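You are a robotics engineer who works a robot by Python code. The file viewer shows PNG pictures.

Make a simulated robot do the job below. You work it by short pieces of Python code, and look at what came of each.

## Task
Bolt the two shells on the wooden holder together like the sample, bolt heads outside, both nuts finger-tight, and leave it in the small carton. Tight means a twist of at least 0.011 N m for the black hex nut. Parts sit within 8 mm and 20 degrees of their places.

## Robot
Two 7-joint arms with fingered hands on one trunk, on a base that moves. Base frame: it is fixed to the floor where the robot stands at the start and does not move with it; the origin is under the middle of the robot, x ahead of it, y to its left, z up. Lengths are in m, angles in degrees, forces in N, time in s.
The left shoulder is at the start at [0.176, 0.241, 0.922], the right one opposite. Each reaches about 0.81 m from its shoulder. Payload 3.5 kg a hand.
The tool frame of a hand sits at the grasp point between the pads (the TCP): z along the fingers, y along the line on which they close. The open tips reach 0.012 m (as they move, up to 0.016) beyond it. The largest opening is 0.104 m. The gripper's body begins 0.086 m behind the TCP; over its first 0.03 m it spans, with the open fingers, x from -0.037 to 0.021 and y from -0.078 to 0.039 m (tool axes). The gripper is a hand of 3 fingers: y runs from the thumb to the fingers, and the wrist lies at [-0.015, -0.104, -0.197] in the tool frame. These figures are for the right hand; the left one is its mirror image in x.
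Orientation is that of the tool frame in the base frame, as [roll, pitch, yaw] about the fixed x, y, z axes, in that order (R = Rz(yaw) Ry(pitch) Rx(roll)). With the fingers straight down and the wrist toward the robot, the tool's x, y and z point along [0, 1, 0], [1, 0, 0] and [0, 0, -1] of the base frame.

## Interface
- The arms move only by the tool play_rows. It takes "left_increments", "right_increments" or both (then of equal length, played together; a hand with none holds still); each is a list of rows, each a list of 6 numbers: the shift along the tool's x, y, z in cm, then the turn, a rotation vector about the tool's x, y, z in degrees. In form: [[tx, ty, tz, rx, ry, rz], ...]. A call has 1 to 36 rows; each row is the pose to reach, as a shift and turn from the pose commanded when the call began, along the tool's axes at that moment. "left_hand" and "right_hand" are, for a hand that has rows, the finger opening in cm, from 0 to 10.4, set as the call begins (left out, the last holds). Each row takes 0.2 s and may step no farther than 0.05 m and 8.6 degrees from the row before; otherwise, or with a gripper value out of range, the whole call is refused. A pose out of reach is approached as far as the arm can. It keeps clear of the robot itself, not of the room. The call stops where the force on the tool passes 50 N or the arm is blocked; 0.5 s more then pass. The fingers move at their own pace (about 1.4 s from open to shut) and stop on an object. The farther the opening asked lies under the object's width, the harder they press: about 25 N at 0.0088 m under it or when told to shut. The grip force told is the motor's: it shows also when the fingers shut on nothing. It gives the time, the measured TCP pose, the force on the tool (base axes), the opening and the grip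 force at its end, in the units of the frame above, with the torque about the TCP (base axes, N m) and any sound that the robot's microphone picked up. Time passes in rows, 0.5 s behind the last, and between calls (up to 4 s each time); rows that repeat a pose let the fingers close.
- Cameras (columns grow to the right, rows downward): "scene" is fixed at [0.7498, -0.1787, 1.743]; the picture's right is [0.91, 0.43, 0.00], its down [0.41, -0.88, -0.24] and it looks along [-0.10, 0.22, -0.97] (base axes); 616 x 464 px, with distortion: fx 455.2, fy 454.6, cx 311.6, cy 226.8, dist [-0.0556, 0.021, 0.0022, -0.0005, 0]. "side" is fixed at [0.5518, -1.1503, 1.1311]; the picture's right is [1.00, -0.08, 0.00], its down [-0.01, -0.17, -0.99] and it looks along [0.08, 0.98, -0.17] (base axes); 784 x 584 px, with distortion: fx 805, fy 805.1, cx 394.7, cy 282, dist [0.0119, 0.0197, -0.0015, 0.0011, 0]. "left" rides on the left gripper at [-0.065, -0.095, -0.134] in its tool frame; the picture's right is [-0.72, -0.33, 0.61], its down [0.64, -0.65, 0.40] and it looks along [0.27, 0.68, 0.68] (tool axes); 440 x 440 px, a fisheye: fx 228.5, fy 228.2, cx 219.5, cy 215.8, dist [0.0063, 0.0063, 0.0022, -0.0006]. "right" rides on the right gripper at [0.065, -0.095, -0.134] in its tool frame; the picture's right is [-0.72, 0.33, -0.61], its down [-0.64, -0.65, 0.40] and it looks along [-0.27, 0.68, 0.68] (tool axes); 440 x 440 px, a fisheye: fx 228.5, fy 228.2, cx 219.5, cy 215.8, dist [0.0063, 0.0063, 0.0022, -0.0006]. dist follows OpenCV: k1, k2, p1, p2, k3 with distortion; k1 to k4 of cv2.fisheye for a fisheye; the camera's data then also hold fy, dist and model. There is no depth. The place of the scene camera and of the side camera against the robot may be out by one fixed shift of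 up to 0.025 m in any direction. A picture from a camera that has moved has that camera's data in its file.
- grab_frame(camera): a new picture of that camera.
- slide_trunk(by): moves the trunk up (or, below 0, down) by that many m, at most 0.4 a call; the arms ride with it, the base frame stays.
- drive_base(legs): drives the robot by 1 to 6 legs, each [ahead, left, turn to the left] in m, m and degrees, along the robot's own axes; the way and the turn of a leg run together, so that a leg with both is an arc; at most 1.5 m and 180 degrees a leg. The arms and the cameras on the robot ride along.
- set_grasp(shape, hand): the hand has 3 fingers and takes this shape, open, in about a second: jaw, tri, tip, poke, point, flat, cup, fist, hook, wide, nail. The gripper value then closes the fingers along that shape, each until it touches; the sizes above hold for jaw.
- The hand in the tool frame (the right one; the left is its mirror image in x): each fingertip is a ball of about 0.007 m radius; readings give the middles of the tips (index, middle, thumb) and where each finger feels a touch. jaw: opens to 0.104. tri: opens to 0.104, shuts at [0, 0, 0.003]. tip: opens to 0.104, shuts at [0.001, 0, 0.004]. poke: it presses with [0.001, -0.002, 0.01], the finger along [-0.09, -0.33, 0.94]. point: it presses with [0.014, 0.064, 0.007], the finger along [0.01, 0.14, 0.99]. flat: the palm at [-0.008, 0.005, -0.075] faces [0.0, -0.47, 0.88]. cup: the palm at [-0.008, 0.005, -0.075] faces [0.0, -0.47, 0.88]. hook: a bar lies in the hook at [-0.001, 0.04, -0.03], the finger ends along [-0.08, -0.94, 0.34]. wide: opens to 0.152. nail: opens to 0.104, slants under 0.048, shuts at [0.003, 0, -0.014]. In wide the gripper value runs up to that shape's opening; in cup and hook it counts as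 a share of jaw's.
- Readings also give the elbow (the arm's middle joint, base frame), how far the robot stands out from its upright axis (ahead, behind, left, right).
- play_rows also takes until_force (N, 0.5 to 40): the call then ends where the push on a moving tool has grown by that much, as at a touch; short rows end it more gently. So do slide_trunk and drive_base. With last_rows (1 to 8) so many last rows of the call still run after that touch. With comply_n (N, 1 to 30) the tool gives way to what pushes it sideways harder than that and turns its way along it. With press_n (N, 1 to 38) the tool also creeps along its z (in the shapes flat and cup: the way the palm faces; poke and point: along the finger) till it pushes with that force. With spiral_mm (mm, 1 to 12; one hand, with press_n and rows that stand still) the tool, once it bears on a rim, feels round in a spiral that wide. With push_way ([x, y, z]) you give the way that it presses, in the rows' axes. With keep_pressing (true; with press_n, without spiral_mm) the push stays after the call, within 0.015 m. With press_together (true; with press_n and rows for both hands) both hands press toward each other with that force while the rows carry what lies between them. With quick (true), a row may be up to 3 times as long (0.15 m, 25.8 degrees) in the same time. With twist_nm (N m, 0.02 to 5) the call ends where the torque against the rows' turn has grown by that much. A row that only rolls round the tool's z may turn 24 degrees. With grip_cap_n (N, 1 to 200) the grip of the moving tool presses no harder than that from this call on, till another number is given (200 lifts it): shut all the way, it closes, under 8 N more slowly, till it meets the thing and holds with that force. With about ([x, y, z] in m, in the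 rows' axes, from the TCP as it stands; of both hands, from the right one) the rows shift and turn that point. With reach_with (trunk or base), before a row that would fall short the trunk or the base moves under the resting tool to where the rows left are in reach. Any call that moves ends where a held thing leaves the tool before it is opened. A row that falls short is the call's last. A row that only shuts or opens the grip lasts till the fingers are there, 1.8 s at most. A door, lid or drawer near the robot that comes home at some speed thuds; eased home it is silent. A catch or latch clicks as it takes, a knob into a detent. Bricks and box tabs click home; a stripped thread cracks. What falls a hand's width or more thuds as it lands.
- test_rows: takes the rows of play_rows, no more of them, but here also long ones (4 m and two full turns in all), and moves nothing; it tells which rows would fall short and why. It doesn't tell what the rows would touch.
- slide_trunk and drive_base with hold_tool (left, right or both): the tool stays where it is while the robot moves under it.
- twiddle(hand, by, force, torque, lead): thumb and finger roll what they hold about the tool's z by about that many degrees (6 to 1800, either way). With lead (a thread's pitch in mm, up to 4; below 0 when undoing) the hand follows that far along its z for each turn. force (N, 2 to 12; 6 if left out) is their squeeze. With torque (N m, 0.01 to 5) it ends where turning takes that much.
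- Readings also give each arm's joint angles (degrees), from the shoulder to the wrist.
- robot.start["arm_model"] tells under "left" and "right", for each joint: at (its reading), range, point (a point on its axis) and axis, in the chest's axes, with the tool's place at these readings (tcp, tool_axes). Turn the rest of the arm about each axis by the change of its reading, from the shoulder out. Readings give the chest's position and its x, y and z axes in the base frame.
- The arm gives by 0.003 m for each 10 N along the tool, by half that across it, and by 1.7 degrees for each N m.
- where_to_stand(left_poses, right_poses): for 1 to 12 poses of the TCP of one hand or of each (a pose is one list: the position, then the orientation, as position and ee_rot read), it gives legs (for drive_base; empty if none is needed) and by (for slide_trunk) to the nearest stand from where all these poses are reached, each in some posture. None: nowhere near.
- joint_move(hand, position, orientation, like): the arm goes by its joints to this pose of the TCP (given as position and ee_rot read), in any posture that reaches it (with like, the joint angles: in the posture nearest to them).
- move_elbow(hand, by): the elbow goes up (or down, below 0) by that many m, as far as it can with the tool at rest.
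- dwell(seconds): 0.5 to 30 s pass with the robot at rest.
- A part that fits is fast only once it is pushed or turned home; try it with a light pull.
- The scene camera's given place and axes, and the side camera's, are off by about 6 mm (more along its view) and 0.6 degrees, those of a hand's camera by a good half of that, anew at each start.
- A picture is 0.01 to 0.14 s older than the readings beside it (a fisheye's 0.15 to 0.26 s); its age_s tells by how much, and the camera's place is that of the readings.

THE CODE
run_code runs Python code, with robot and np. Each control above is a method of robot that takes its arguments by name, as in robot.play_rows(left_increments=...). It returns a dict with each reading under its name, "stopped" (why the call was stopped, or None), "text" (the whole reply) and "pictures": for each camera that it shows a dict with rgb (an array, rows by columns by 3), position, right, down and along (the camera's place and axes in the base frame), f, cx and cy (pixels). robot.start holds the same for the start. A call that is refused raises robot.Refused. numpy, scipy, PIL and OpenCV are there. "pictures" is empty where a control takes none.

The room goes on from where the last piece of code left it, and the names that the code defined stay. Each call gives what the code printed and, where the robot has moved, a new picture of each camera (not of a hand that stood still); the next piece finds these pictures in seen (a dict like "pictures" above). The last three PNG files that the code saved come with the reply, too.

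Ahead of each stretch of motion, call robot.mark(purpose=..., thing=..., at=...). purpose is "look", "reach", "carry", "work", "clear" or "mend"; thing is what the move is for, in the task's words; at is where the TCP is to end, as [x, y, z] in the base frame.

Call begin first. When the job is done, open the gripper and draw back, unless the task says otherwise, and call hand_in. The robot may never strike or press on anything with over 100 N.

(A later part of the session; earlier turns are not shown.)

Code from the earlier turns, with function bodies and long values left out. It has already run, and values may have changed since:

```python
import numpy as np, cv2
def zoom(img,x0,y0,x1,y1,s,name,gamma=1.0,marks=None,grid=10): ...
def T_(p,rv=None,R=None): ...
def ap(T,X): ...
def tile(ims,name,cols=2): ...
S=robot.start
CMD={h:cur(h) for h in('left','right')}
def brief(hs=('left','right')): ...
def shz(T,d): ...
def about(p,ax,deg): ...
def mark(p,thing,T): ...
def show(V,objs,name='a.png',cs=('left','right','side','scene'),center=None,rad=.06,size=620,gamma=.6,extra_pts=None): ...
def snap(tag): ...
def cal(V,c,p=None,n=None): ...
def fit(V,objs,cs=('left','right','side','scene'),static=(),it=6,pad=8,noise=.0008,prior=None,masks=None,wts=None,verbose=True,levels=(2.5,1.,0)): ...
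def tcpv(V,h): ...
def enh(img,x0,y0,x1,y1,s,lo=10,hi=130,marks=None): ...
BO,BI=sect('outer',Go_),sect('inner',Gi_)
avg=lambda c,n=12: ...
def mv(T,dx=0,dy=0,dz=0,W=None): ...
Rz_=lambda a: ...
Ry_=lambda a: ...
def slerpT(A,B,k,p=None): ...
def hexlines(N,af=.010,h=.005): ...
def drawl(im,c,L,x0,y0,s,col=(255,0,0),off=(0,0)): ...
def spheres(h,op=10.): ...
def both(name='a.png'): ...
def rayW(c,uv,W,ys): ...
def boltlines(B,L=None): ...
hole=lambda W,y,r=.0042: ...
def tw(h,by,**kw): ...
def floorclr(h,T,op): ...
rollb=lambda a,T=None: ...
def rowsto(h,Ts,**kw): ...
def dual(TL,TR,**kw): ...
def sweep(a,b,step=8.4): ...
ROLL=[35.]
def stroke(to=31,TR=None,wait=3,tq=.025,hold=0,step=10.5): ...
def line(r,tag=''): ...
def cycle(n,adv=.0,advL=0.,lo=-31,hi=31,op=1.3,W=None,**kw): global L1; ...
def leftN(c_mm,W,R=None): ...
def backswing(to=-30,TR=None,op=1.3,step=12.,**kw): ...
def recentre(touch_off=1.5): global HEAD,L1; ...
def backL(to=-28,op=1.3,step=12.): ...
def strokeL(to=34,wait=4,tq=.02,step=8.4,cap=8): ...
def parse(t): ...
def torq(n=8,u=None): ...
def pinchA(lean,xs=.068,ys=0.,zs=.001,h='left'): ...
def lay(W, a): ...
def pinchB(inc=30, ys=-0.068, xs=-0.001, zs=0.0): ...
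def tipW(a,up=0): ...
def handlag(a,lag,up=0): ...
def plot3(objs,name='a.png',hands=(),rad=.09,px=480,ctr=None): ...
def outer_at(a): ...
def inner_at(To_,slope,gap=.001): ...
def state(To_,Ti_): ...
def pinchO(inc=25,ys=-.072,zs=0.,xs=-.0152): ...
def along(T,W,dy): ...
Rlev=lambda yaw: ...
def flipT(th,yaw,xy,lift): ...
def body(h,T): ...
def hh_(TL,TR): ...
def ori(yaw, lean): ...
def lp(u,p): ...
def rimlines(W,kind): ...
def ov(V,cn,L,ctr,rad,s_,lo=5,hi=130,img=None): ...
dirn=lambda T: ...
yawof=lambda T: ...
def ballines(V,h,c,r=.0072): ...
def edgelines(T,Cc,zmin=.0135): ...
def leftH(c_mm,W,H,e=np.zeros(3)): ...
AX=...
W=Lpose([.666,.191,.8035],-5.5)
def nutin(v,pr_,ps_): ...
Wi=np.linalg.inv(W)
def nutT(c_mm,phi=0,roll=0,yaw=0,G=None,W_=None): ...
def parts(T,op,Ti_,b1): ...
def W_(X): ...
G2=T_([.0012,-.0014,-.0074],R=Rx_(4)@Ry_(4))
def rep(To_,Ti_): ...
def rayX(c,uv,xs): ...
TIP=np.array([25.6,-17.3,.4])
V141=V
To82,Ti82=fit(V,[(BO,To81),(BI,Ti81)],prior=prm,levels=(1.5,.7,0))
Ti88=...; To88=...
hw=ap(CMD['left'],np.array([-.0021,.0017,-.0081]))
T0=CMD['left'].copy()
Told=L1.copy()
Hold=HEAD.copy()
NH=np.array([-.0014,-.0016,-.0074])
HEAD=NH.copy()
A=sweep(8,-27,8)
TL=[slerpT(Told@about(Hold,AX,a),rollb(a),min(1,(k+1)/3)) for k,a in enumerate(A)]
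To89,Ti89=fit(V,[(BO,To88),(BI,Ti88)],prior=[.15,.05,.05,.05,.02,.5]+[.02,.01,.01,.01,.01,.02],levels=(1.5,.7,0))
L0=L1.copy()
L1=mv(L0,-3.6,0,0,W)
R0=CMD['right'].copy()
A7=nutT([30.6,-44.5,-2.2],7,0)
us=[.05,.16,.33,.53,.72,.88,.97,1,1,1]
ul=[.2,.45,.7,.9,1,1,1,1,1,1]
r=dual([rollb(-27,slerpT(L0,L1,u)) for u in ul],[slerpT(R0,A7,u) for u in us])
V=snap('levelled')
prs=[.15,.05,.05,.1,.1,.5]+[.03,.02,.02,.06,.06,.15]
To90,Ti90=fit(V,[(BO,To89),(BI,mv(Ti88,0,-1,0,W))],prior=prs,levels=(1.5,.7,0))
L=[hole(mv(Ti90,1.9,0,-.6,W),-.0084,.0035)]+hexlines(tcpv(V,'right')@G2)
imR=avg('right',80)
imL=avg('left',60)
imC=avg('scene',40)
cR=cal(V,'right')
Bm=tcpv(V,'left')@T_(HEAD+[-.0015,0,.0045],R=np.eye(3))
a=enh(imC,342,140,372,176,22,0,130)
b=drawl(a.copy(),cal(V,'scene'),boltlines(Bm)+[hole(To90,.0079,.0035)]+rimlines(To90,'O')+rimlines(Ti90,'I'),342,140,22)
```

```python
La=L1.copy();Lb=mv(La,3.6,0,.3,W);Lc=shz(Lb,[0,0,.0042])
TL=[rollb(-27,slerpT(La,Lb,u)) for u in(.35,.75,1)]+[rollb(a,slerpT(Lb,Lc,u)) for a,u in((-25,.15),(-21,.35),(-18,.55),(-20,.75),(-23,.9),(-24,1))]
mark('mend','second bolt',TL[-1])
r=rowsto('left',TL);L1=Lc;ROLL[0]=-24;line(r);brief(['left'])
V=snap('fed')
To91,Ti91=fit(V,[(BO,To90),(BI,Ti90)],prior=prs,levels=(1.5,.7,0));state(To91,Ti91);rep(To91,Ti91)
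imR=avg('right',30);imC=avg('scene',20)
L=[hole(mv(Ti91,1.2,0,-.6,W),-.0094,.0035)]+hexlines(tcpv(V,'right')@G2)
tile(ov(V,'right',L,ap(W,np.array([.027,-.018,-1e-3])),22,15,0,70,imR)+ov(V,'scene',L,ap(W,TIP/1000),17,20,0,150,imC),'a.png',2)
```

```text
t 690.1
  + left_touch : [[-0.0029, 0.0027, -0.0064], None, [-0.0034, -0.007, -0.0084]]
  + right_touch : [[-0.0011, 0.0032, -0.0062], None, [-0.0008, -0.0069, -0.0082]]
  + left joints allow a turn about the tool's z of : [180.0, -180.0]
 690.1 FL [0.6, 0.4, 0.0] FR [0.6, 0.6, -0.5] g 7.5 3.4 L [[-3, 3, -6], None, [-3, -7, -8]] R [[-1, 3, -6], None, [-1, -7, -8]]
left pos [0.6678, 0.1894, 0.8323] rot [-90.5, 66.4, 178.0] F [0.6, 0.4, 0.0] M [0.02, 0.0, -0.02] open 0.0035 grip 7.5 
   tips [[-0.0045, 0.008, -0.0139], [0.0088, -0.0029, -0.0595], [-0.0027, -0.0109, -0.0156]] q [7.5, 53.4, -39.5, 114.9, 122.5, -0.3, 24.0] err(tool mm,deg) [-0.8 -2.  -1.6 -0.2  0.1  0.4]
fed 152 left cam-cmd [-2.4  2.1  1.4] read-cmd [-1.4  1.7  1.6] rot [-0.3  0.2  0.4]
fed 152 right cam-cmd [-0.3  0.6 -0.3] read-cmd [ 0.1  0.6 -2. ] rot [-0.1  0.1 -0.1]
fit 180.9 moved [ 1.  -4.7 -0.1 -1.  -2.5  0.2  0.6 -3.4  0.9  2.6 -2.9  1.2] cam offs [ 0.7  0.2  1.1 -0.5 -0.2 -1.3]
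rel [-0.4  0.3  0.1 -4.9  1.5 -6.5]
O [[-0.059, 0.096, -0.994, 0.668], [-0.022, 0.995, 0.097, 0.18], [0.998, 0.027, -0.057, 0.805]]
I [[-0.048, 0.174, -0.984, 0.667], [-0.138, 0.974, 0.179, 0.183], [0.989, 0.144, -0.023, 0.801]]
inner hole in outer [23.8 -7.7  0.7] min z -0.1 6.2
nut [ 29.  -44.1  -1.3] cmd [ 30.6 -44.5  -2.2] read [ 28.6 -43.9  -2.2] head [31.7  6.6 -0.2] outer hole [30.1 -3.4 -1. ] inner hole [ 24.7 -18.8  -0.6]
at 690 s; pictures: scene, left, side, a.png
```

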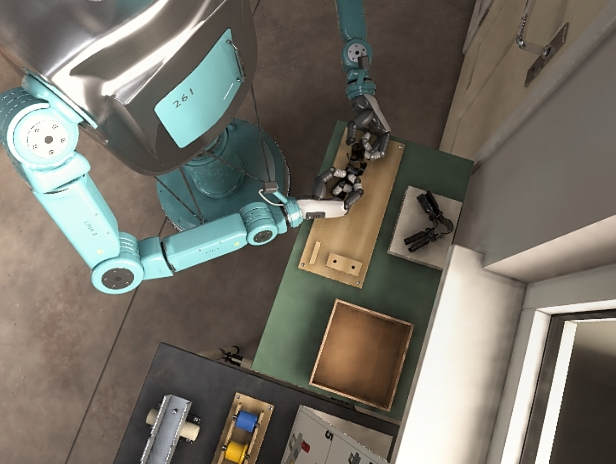

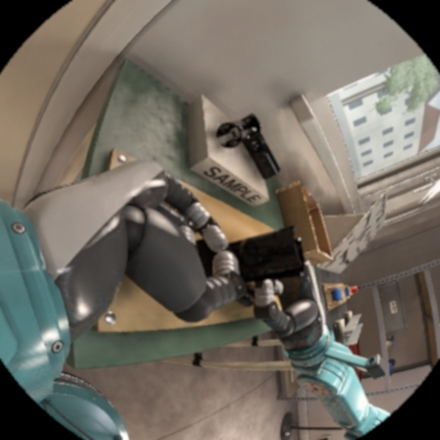

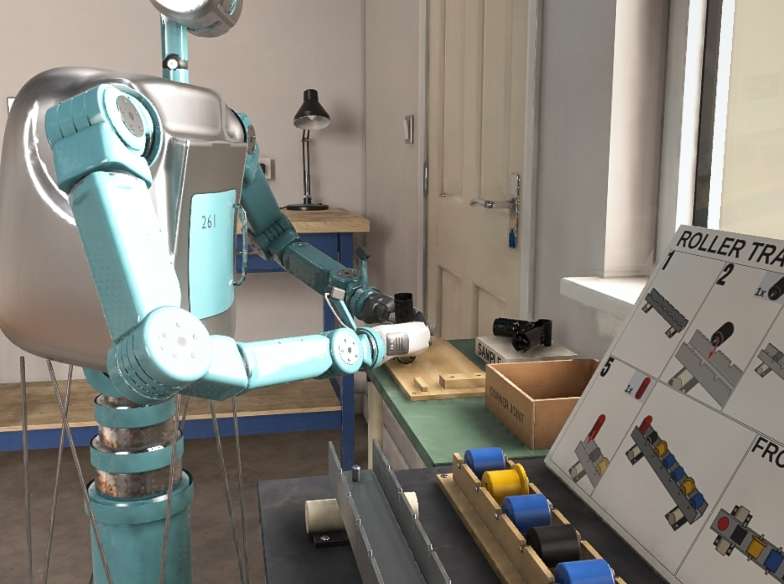

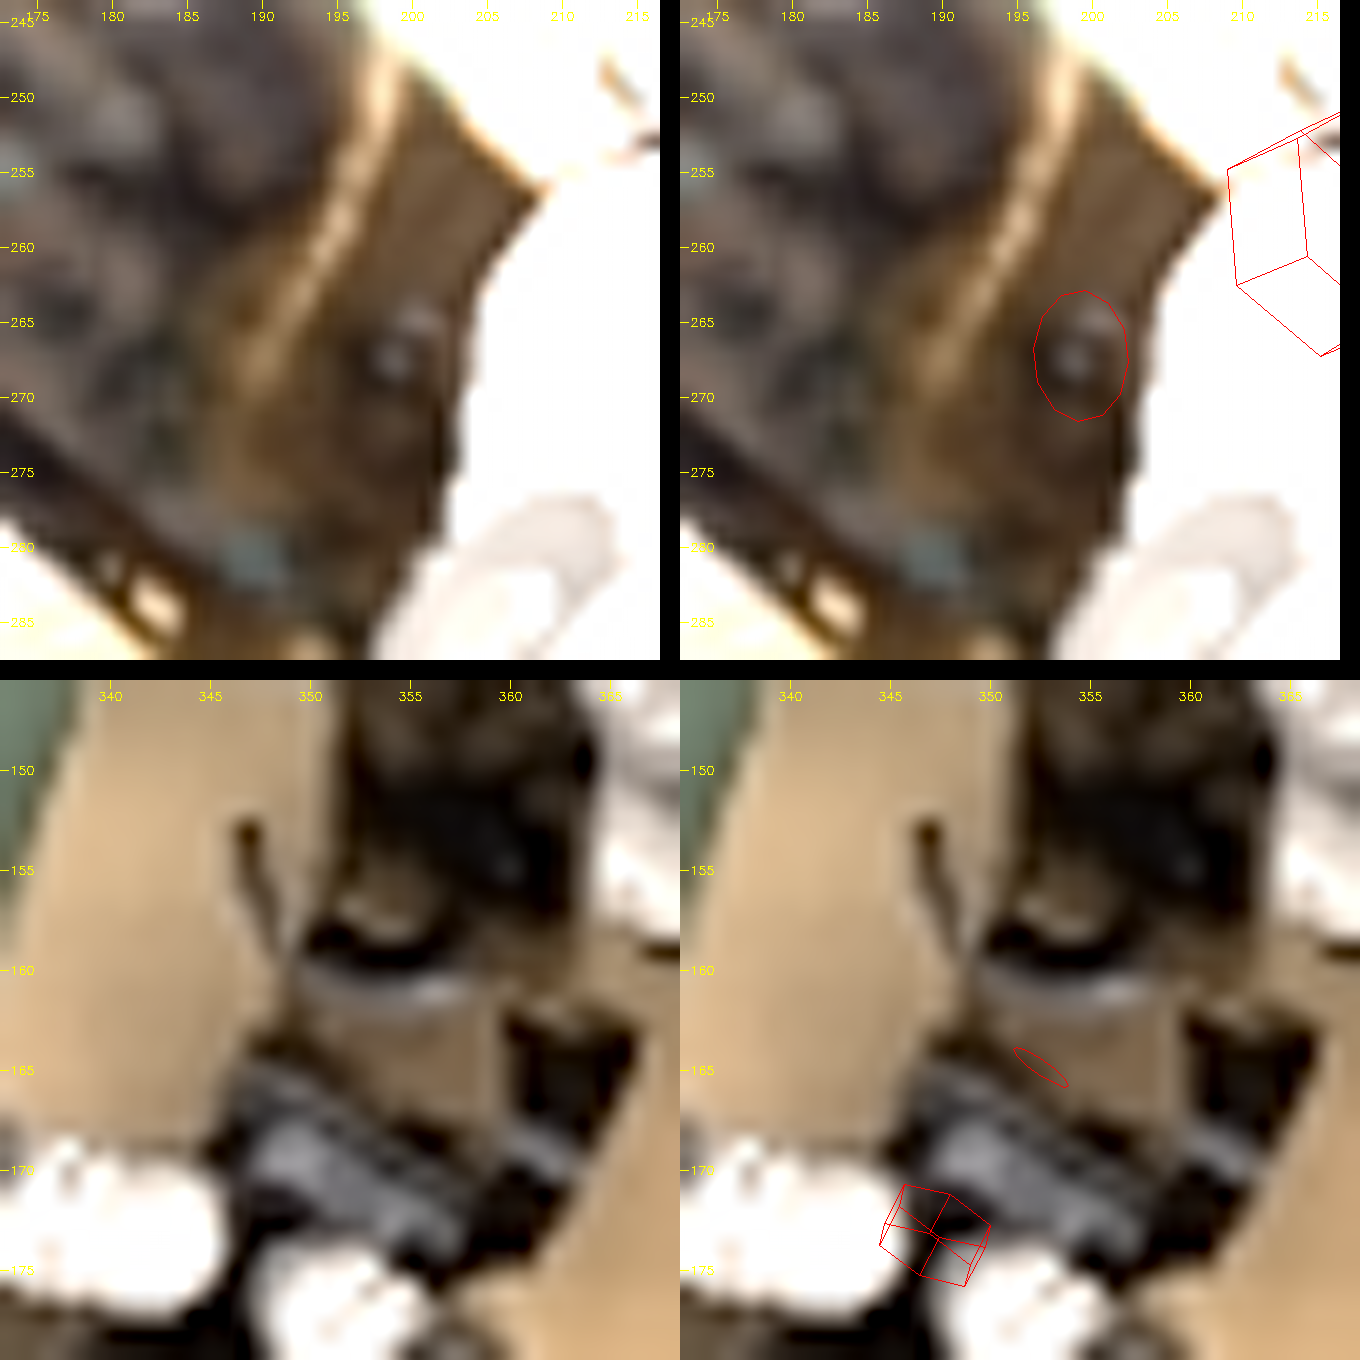

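```python
print(rayW(cal(V,'right'),(199.3,267.2),W,[-18,-19.5,-21]));V152=V
Tir=mv(Ti91,1.2,-1,-.6,W);B1c=ap(W,np.array([.0133,-.0385,-.001]))
for p_,r_ in((4,-5),(6,-8),(8,-8)):print(p_,r_,parts(nutT([26.6,-25,-1.2],p_,r_),5,Tir,B1c),floorclr('right',nutT([26.6,-25,-1.2],p_,r_),5))
ys=[-43,-40,-36.5,-33,-30.3,-28.4,-27.1,-26.2,-25.4,-24.7,-24.0,-23.4]
f=lambda a,b:np.interp(ys,[-44.5,-30],[a,b])
Ts=[nutT([x,y,z],p_,r_) for x,y,z,p_,r_ in zip(f(30.6,27.6),ys,f(-2.2,-2.0),f(7,5.5),f(0,-5))]
mark('carry','second hex nut',Ts[-1])
r=rowsto('right',Ts+[Ts[-1]],until_force=1.8);line(r)
V=snap('on tip e')
To92,Ti92=fit(V,[(BO,To91),(BI,Ti91)],prior=prs,levels=(1.5,.7,0));state(To92,Ti92);rep(To92,Ti92)
both('a.png');show(V,[ap(To92,BO),ap(Ti92,BI)],'b.png',rad=.075,size=700)
```

```text
[[24.0, -18.0, -2.9], [24.9, -19.5, -1.9], [25.8, -21.0, -1.0]]
4 -5 [1.8, 3.5, 3.9, 2.7] 10.0
6 -8 [1.5, 3.5, 5.1, 3.8] 12.0
8 -8 [1.4, 3.5, 6.0, 4.4] 16.2
t 692.5
  + left_touch : [[-0.0016, 0.0024, -0.0068], None, [-0.0033, -0.0078, -0.0085]]
  + right_touch : [[0.0018, 0.0028, -0.0076], None, [-0.0006, -0.0069, -0.0068]]
  + right joints allow a turn about the tool's z of : [190.0, -90.0]
  + stopped in row 10 (right hand) : the force on the tool changed by as much as was asked; the commanded pose now lies on the row's line, as far along as the tool got
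STOPPED: stopped in row 10 (right hand): the force on the tool changed by as much as was asked; the commanded pose now lies on the row's line, as far along as the tool got
 692.5 FL [0.1, 1.0, -0.4] FR [-0.1, -0.3, 0.1] g 7.9 3.7 L [[-2, 2, -7], None, [-3, -8, -8]] R [[2, 3, -8], None, [-1, -7, -7]]
on tip e 153 left cam-cmd [-1.8  2.6  1.6] read-cmd [-1.5  0.9  2. ] rot [-0.3  0.2  0.4]
on tip e 153 right cam-cmd [-1.   2.   0.8] read-cmd [0. 0. 0.] rot [-0.1 -0.  -0. ]
fit 239.8 moved [-0.2  2.5 -0.4 -0.4 -0.2 -0.1  0.4 -0.5  1.3  1.6  1.5  1.6] cam offs [ 0.7  0.1  0.5 -0.4 -0.1 -1.2]
rel [-0.4 -0.1  0.4 -2.4  3.4 -4.7]
O [[-0.063, 0.104, -0.993, 0.668], [-0.024, 0.994, 0.106, 0.183], [0.998, 0.03, -0.06, 0.805]]
I [[-0.014, 0.143, -0.99, 0.665], [-0.112, 0.983, 0.144, 0.183], [0.994, 0.113, 0.002, 0.8]]
inner hole in outer [ 23.8 -10.4   2.7] min z -0.4 8.5
nut [ 26.2 -26.2  -1.7] cmd [ 26.7 -28.   -3.3] read [ 26.7 -28.   -3.3] head [31.3  7.  -0.8] outer hole [30.1 -1.  -1.5] inner hole [ 24.6 -19.    1. ]
at 693 s; pictures: scene, right, side, a.png, b.png
```

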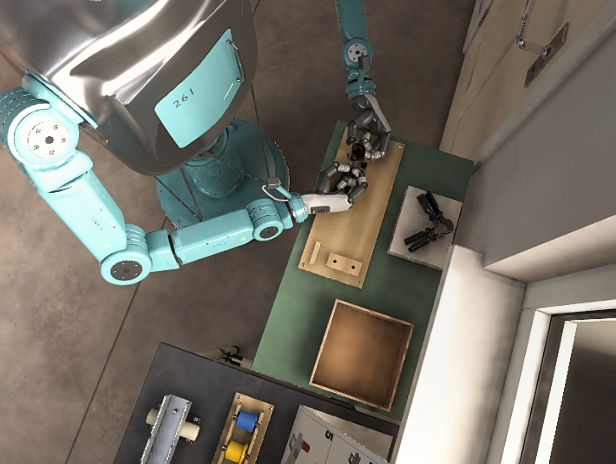

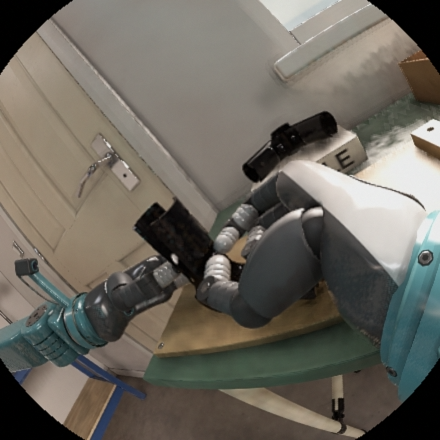

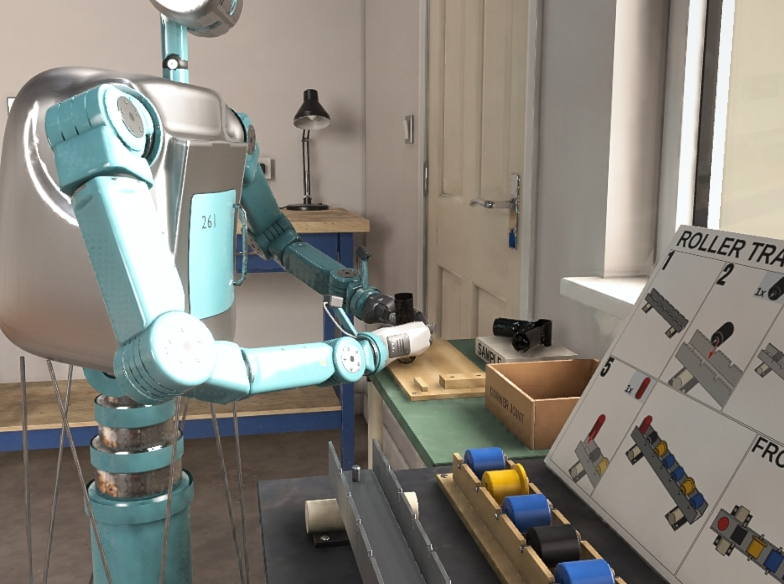

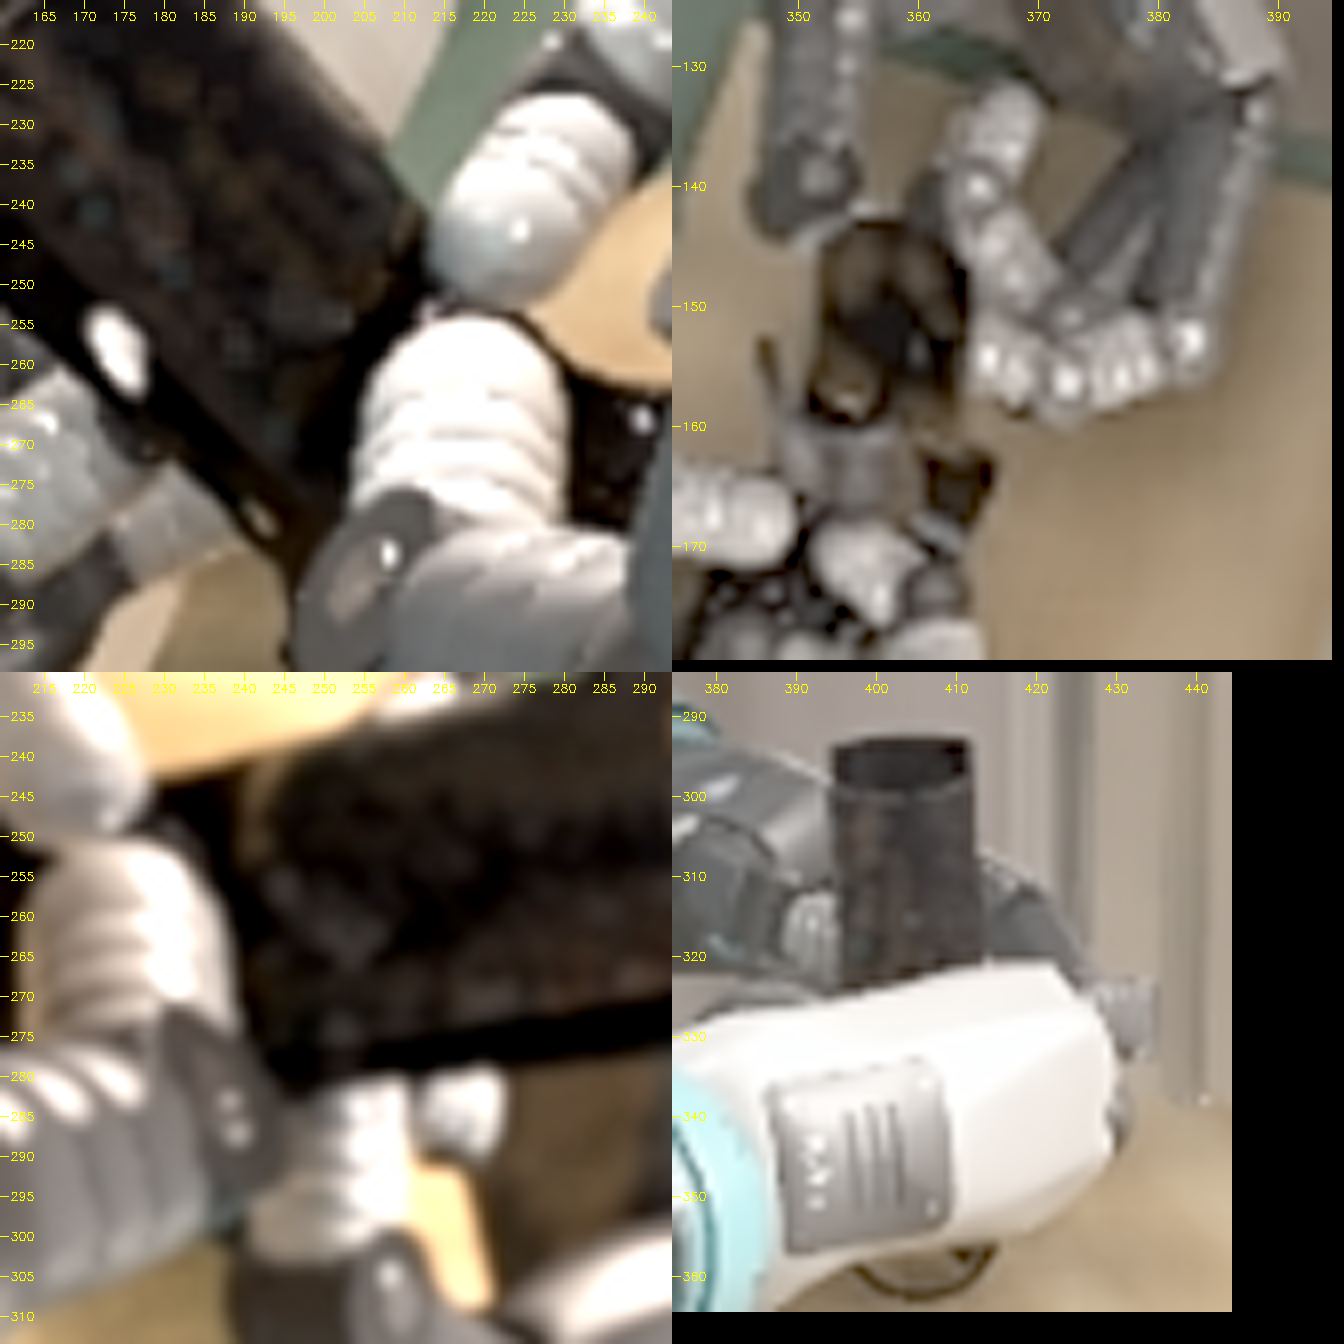

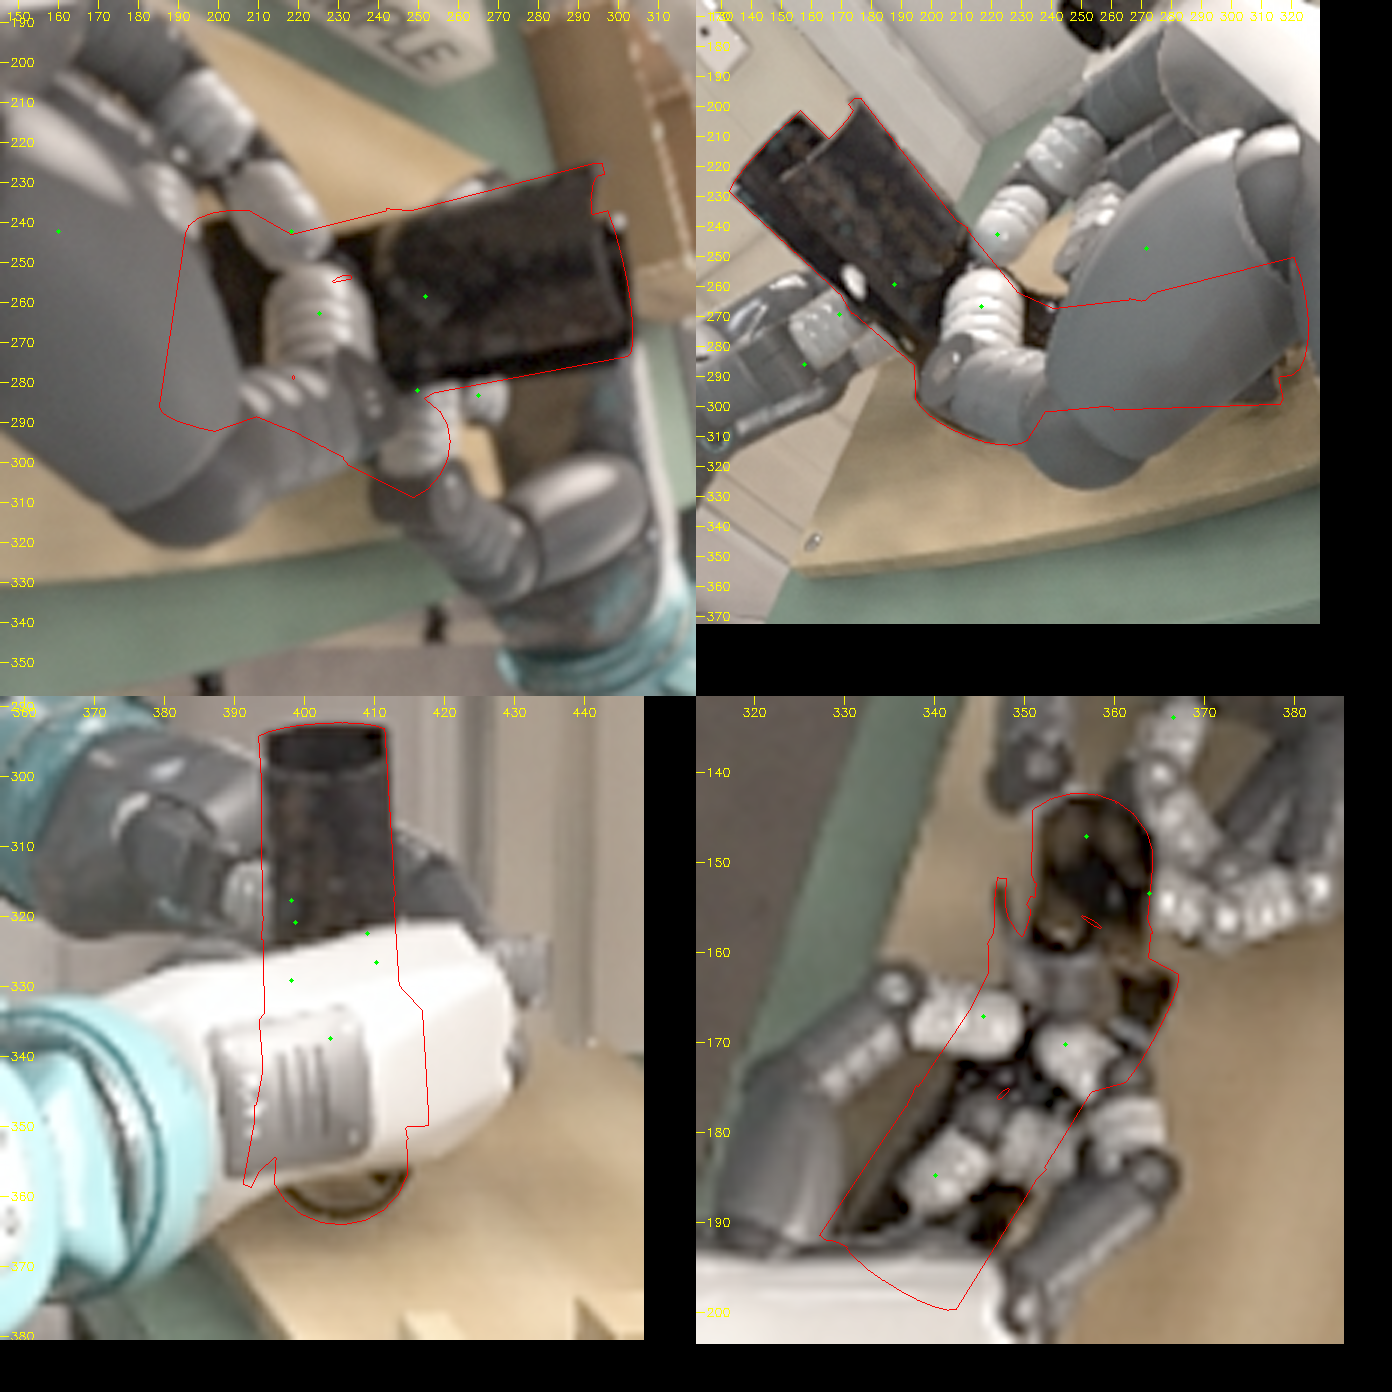

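```python
import inspect
brief()
print(L1,AX,HEAD,ROLL)
```

```text
left pos [0.6677, 0.1886, 0.8327] rot [-90.5, 66.4, 178.0] F [0.1, 1.0, -0.4] M [-0.01, 0.0, -0.02] open 0.0031 grip 7.9 
   tips [[-0.0038, 0.0078, -0.0128], [0.0088, -0.0029, -0.0595], [-0.0036, -0.0124, -0.0156]] q [7.3, 53.3, -39.1, 114.8, 122.5, -0.6, 23.9] err(tool mm,deg) [-1.1 -2.2 -0.8 -0.2  0.1  0.4]
right pos [0.6688, 0.1699, 0.8284] rot [139.1, -82.9, 125.6] F [-0.1, -0.3, 0.1] M [0.02, -0.01, 0.02] open 0.0035 grip 3.7 
   tips [[0.004, 0.0081, -0.0128], [-0.0078, -0.0037, -0.0525], [0.0015, -0.0125, -0.0148]] q [31.0, 21.6, -63.0, 92.0, 10.6, 5.4, 100.8] err(tool mm,deg) [ 0.  0.  0. -0. -0.  0.]
[[ 0.          0.99956968 -0.02933342  0.66995265]
 [ 0.         -0.02933342 -0.99956968  0.18772585]
 [-1.         -0.          0.          0.83127814]
 [ 0.          0.          0.          1.        ]] [0. 0. 1.] [-0.0014 -0.0016 -0.0074] [-24]
at 693 s; pictures: none, as the robot has not moved
```

```python
both('a.png')
tile([zoom(avg('right',6),0,0,440,440,2,None,.6,grid=0),zoom(avg('left',6),0,0,440,440,2,None,.6,grid=0)],'b.png',2)
tile([zoom(avg('side',6),330,220,500,380,5,None,.6),zoom(avg('scene',6),290,80,450,240,5,None,.6)],'c.png',2)
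```

```text
at 693 s; pictures: a.png, b.png, c.png
```

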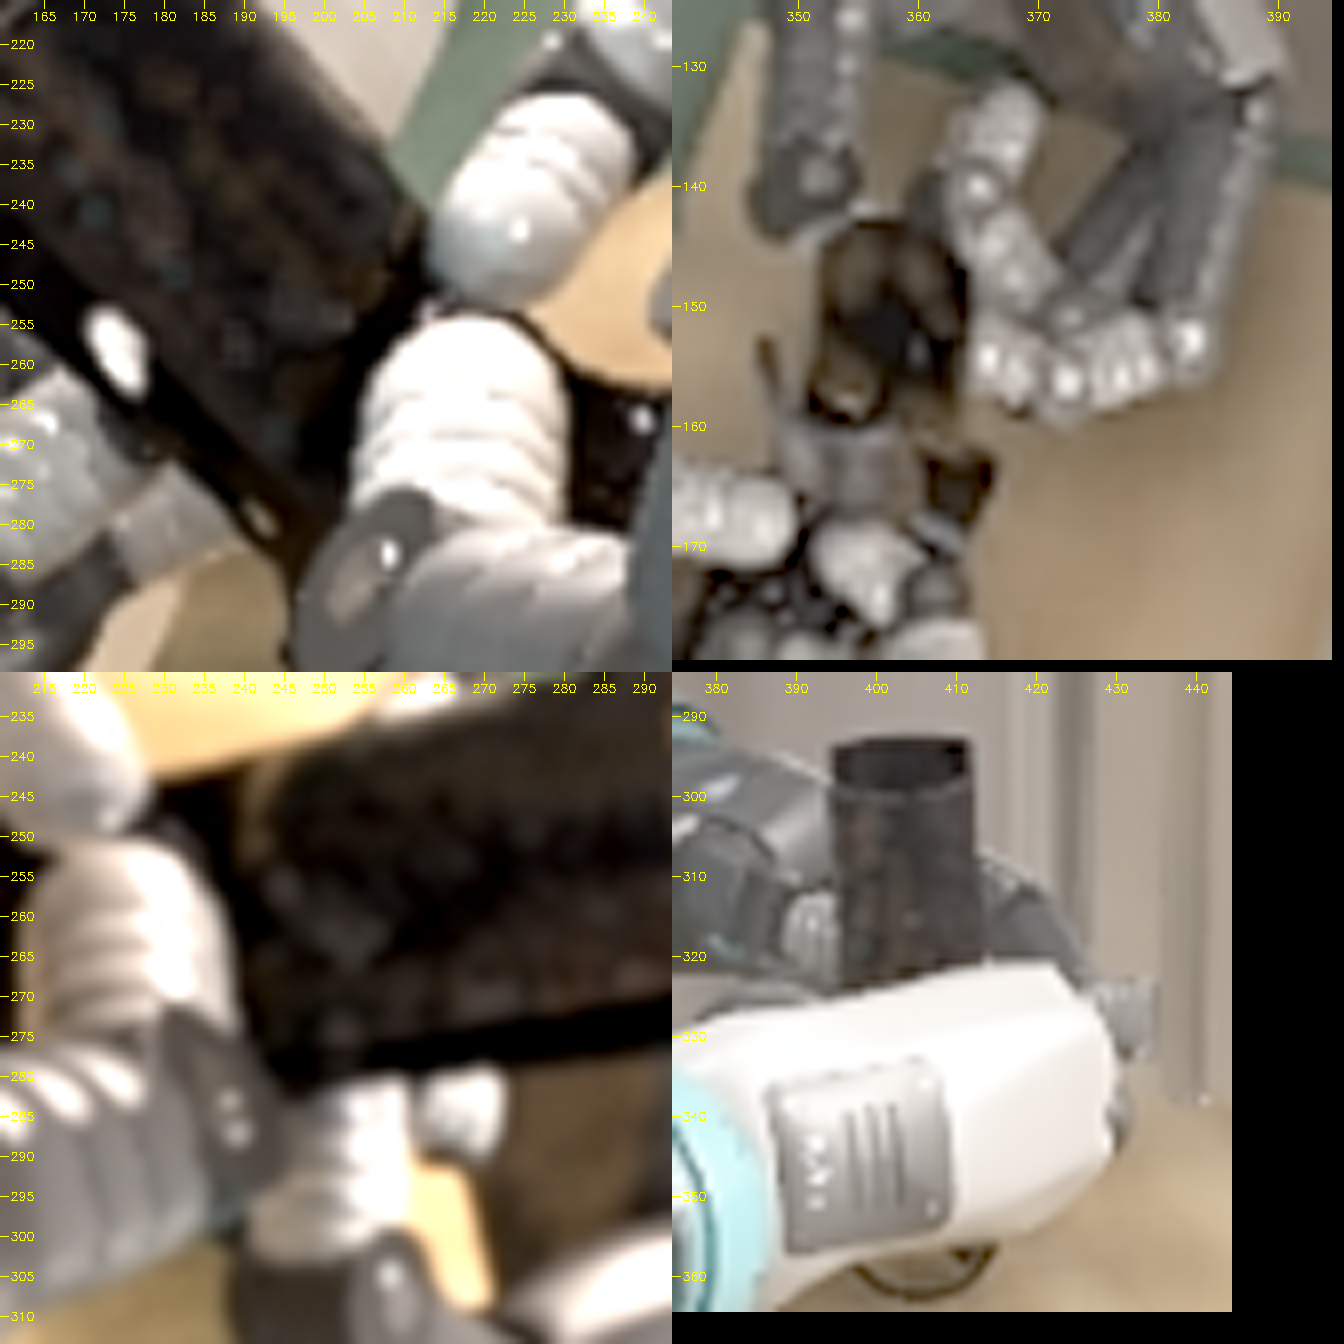

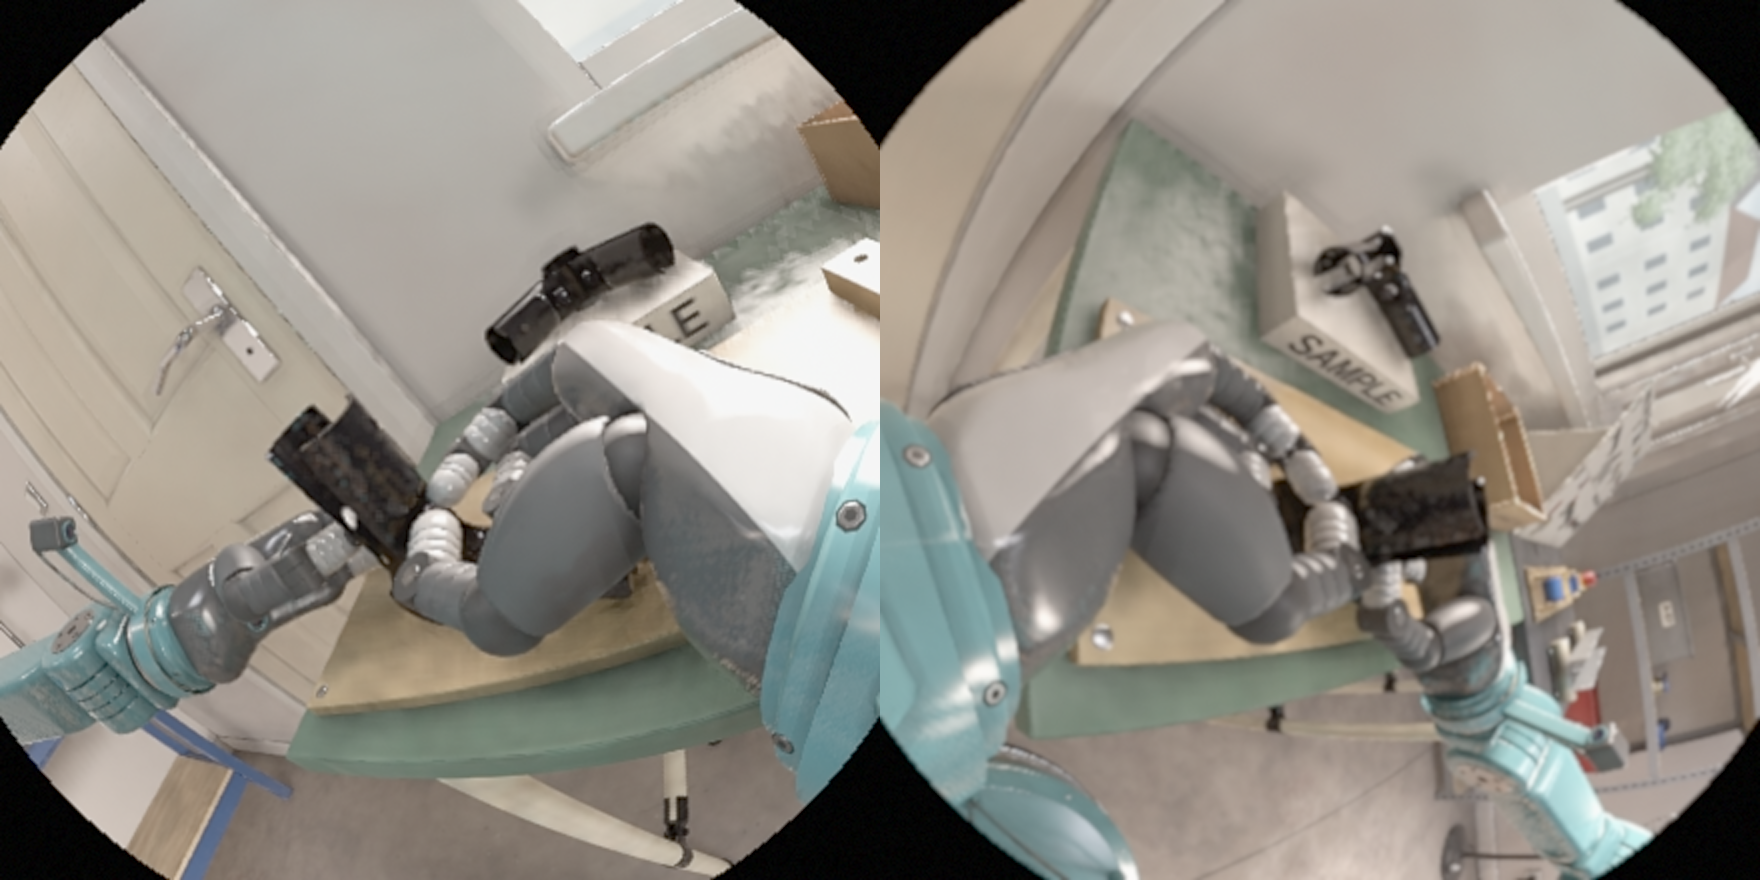

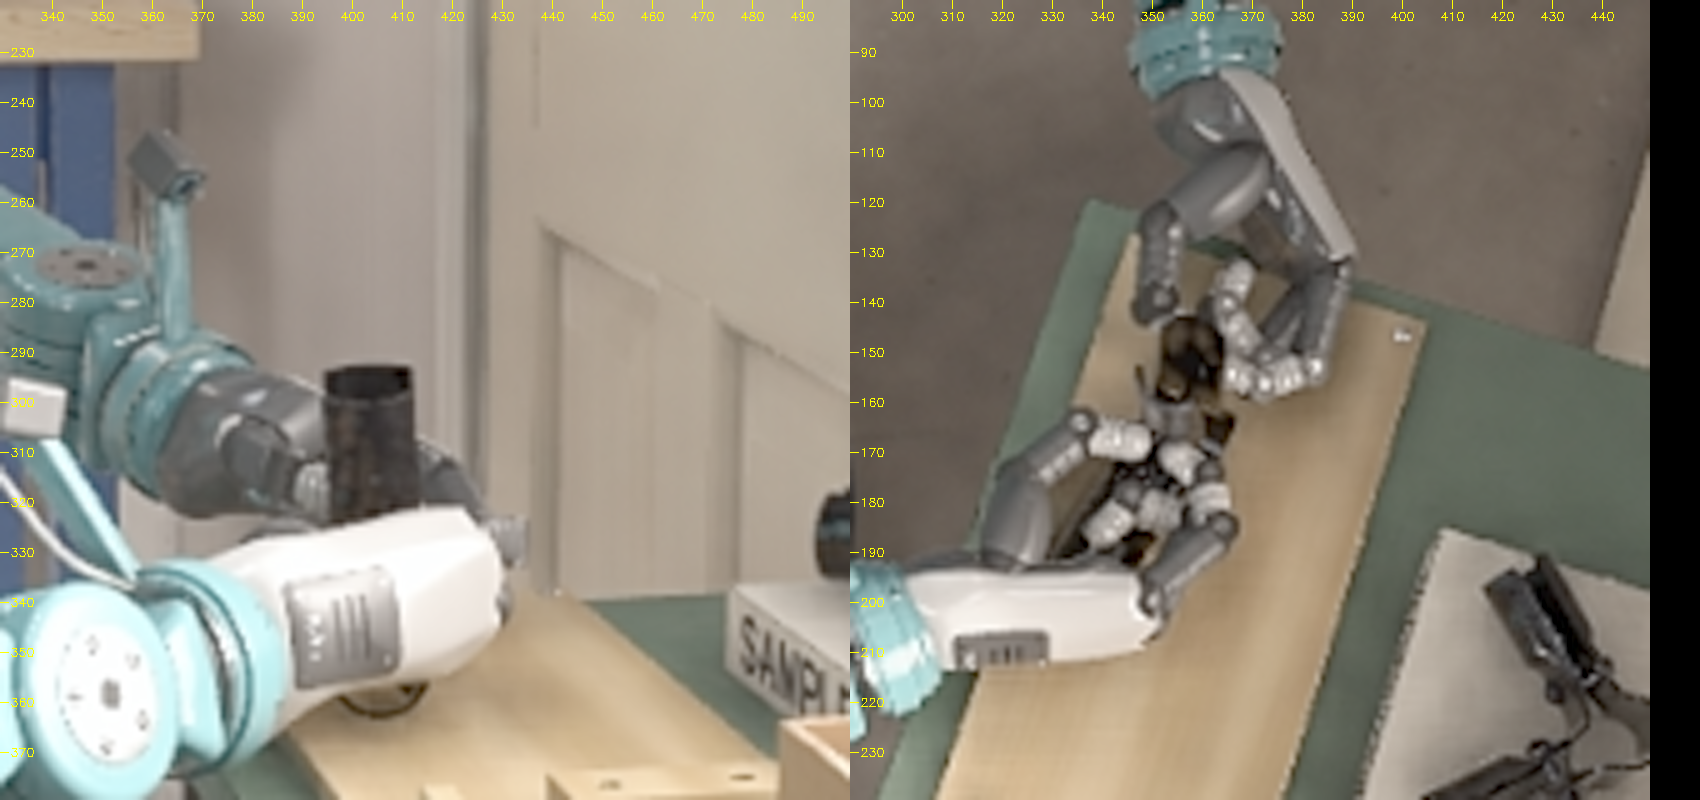

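```python
print('inner axes in W\n',(Wi@Ti92)[:3,:3].round(3),'\nouter\n',(Wi@To92)[:3,:3].round(3))
V=snap('base');rep(To92,Ti92)
for pit in(0,3,5):
    Lp=mv(L1,-6,0,0,W);hp=ap(Lp,HEAD);Rp=W[:3,:3]@Rz_(-pit)@W[:3,:3].T@Lp[:3,:3];Lp=T_(hp-Rp@HEAD,R=Rp)
    ax=Lp[:3,:3].T@(-W[:3,1])
    print(pit,'tool z',Lp[:3,2].round(3),[floorclr('left',Lp@about(HEAD,ax,a),.003) for a in(-24,-12,0,12,24,36)])
print('cmd L head',W_(ap(CMD['left'],HEAD)),'L1',W_(ap(L1,HEAD)))
SB=avg('side',24);CB=avg('scene',16);RB=avg('right',12);LB=avg('left',12)
print(S['left_touch'],S['right_touch'])
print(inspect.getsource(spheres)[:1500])
```

```text
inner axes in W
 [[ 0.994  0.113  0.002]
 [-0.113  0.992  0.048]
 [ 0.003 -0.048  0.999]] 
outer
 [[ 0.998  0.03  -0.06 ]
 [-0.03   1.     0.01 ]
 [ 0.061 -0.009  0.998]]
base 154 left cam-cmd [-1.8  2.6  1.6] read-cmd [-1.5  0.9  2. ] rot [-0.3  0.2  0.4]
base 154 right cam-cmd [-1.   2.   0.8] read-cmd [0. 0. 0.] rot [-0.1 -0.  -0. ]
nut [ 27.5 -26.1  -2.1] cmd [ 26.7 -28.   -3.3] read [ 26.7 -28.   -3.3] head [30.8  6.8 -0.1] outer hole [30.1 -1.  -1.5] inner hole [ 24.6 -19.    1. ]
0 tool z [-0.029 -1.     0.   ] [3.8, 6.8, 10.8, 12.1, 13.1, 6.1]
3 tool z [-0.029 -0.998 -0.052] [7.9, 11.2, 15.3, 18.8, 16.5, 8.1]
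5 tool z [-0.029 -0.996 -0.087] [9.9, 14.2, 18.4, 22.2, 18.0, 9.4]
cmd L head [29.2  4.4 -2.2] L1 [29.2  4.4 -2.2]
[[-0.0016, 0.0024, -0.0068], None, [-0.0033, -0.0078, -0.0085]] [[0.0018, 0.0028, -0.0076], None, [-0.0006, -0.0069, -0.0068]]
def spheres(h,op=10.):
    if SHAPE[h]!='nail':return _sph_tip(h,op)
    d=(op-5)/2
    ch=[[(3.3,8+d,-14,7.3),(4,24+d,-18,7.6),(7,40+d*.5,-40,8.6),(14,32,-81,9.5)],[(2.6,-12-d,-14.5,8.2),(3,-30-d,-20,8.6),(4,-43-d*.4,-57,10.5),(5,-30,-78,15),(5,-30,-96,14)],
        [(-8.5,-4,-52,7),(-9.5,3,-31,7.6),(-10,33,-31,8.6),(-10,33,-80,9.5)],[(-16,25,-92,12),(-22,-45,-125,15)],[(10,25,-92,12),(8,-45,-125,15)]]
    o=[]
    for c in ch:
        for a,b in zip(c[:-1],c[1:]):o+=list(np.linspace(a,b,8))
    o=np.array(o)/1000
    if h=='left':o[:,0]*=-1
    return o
at 693 s; pictures: none, as the robot has not moved
```

```python
def pitchL(T,deg):
    hp=ap(T,HEAD);Rp=W[:3,:3]@Rz_(-deg)@W[:3,:3].T@T[:3,:3];return T_(hp-Rp@HEAD,R=Rp)
L1o=L1.copy()
L1=pitchL(mv(L1,-5.5,0,0,W),2);AX=L1[:3,:3].T@(-W[:3,1])
TLn=rollb(-24);TRn=mv(CMD['right'],2.5,0,0,W)
mark('mend','bolt 2: level it for the nut',TLn)
us=[.15,.4,.65,.88,1,1,1,1]
r=dual([slerpT(CMD['left'],TLn,u) for u in us],[slerpT(CMD['right'],TRn,u) for u in us]);line(r)
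V=snap('lev');rep(To92,Ti92)
S1=avg('side',24);C1=avg('scene',16);R1=avg('right',12);Lq=avg('left',12)
tile([zoom(SB,385,285,425,325,14,None,.6),zoom(S1,385,285,425,325,14,None,.6),enh(RB,130,190,250,310,5,5,170),enh(R1,130,190,250,310,5,5,170)],'a.png',2)
def edge(img,x0,x1,y0,y1):
    g=img[y0:y1,x0:x1].mean((1,2));return g.round(0)
print(edge(SB,399,407,290,304));print(edge(S1,399,407,290,304))
```

```text
694.2 FL [0.27, 0.45, 2.13] FR [0.26, -0.32, 0.56] g 9.9 2.9 L [[-5, 2, -7], None, [-6, -8, -7]] R [[1, 3, -7], None, [0, -6, -8]]
lev 155 left cam-cmd [-1.6  1.9  0.8] read-cmd [-1.5  2.1  1. ] rot [-0.   0.1  0.2]
lev 155 right cam-cmd [-0.8  0.5  0.5] read-cmd [-0.6 -1.4  0. ] rot [-0.1  0.  -0. ]
nut [ 29.6 -27.6  -2.5] cmd [ 29.2 -28.   -3.3] read [ 29.2 -29.5  -2.9] head [24.4  6.1 -0.4] outer hole [30.1 -1.  -1.5] inner hole [ 24.6 -19.    1. ]
[112. 114. 101.  26.  12.  14.  14.  13.  12.  15.  29.  26.  22.  24.]
[112. 113. 117.  70.  19.  16.  16.  15.  16.  28.  28.  20.  20.  21.]
at 694 s; pictures: scene, left, side, a.png
```

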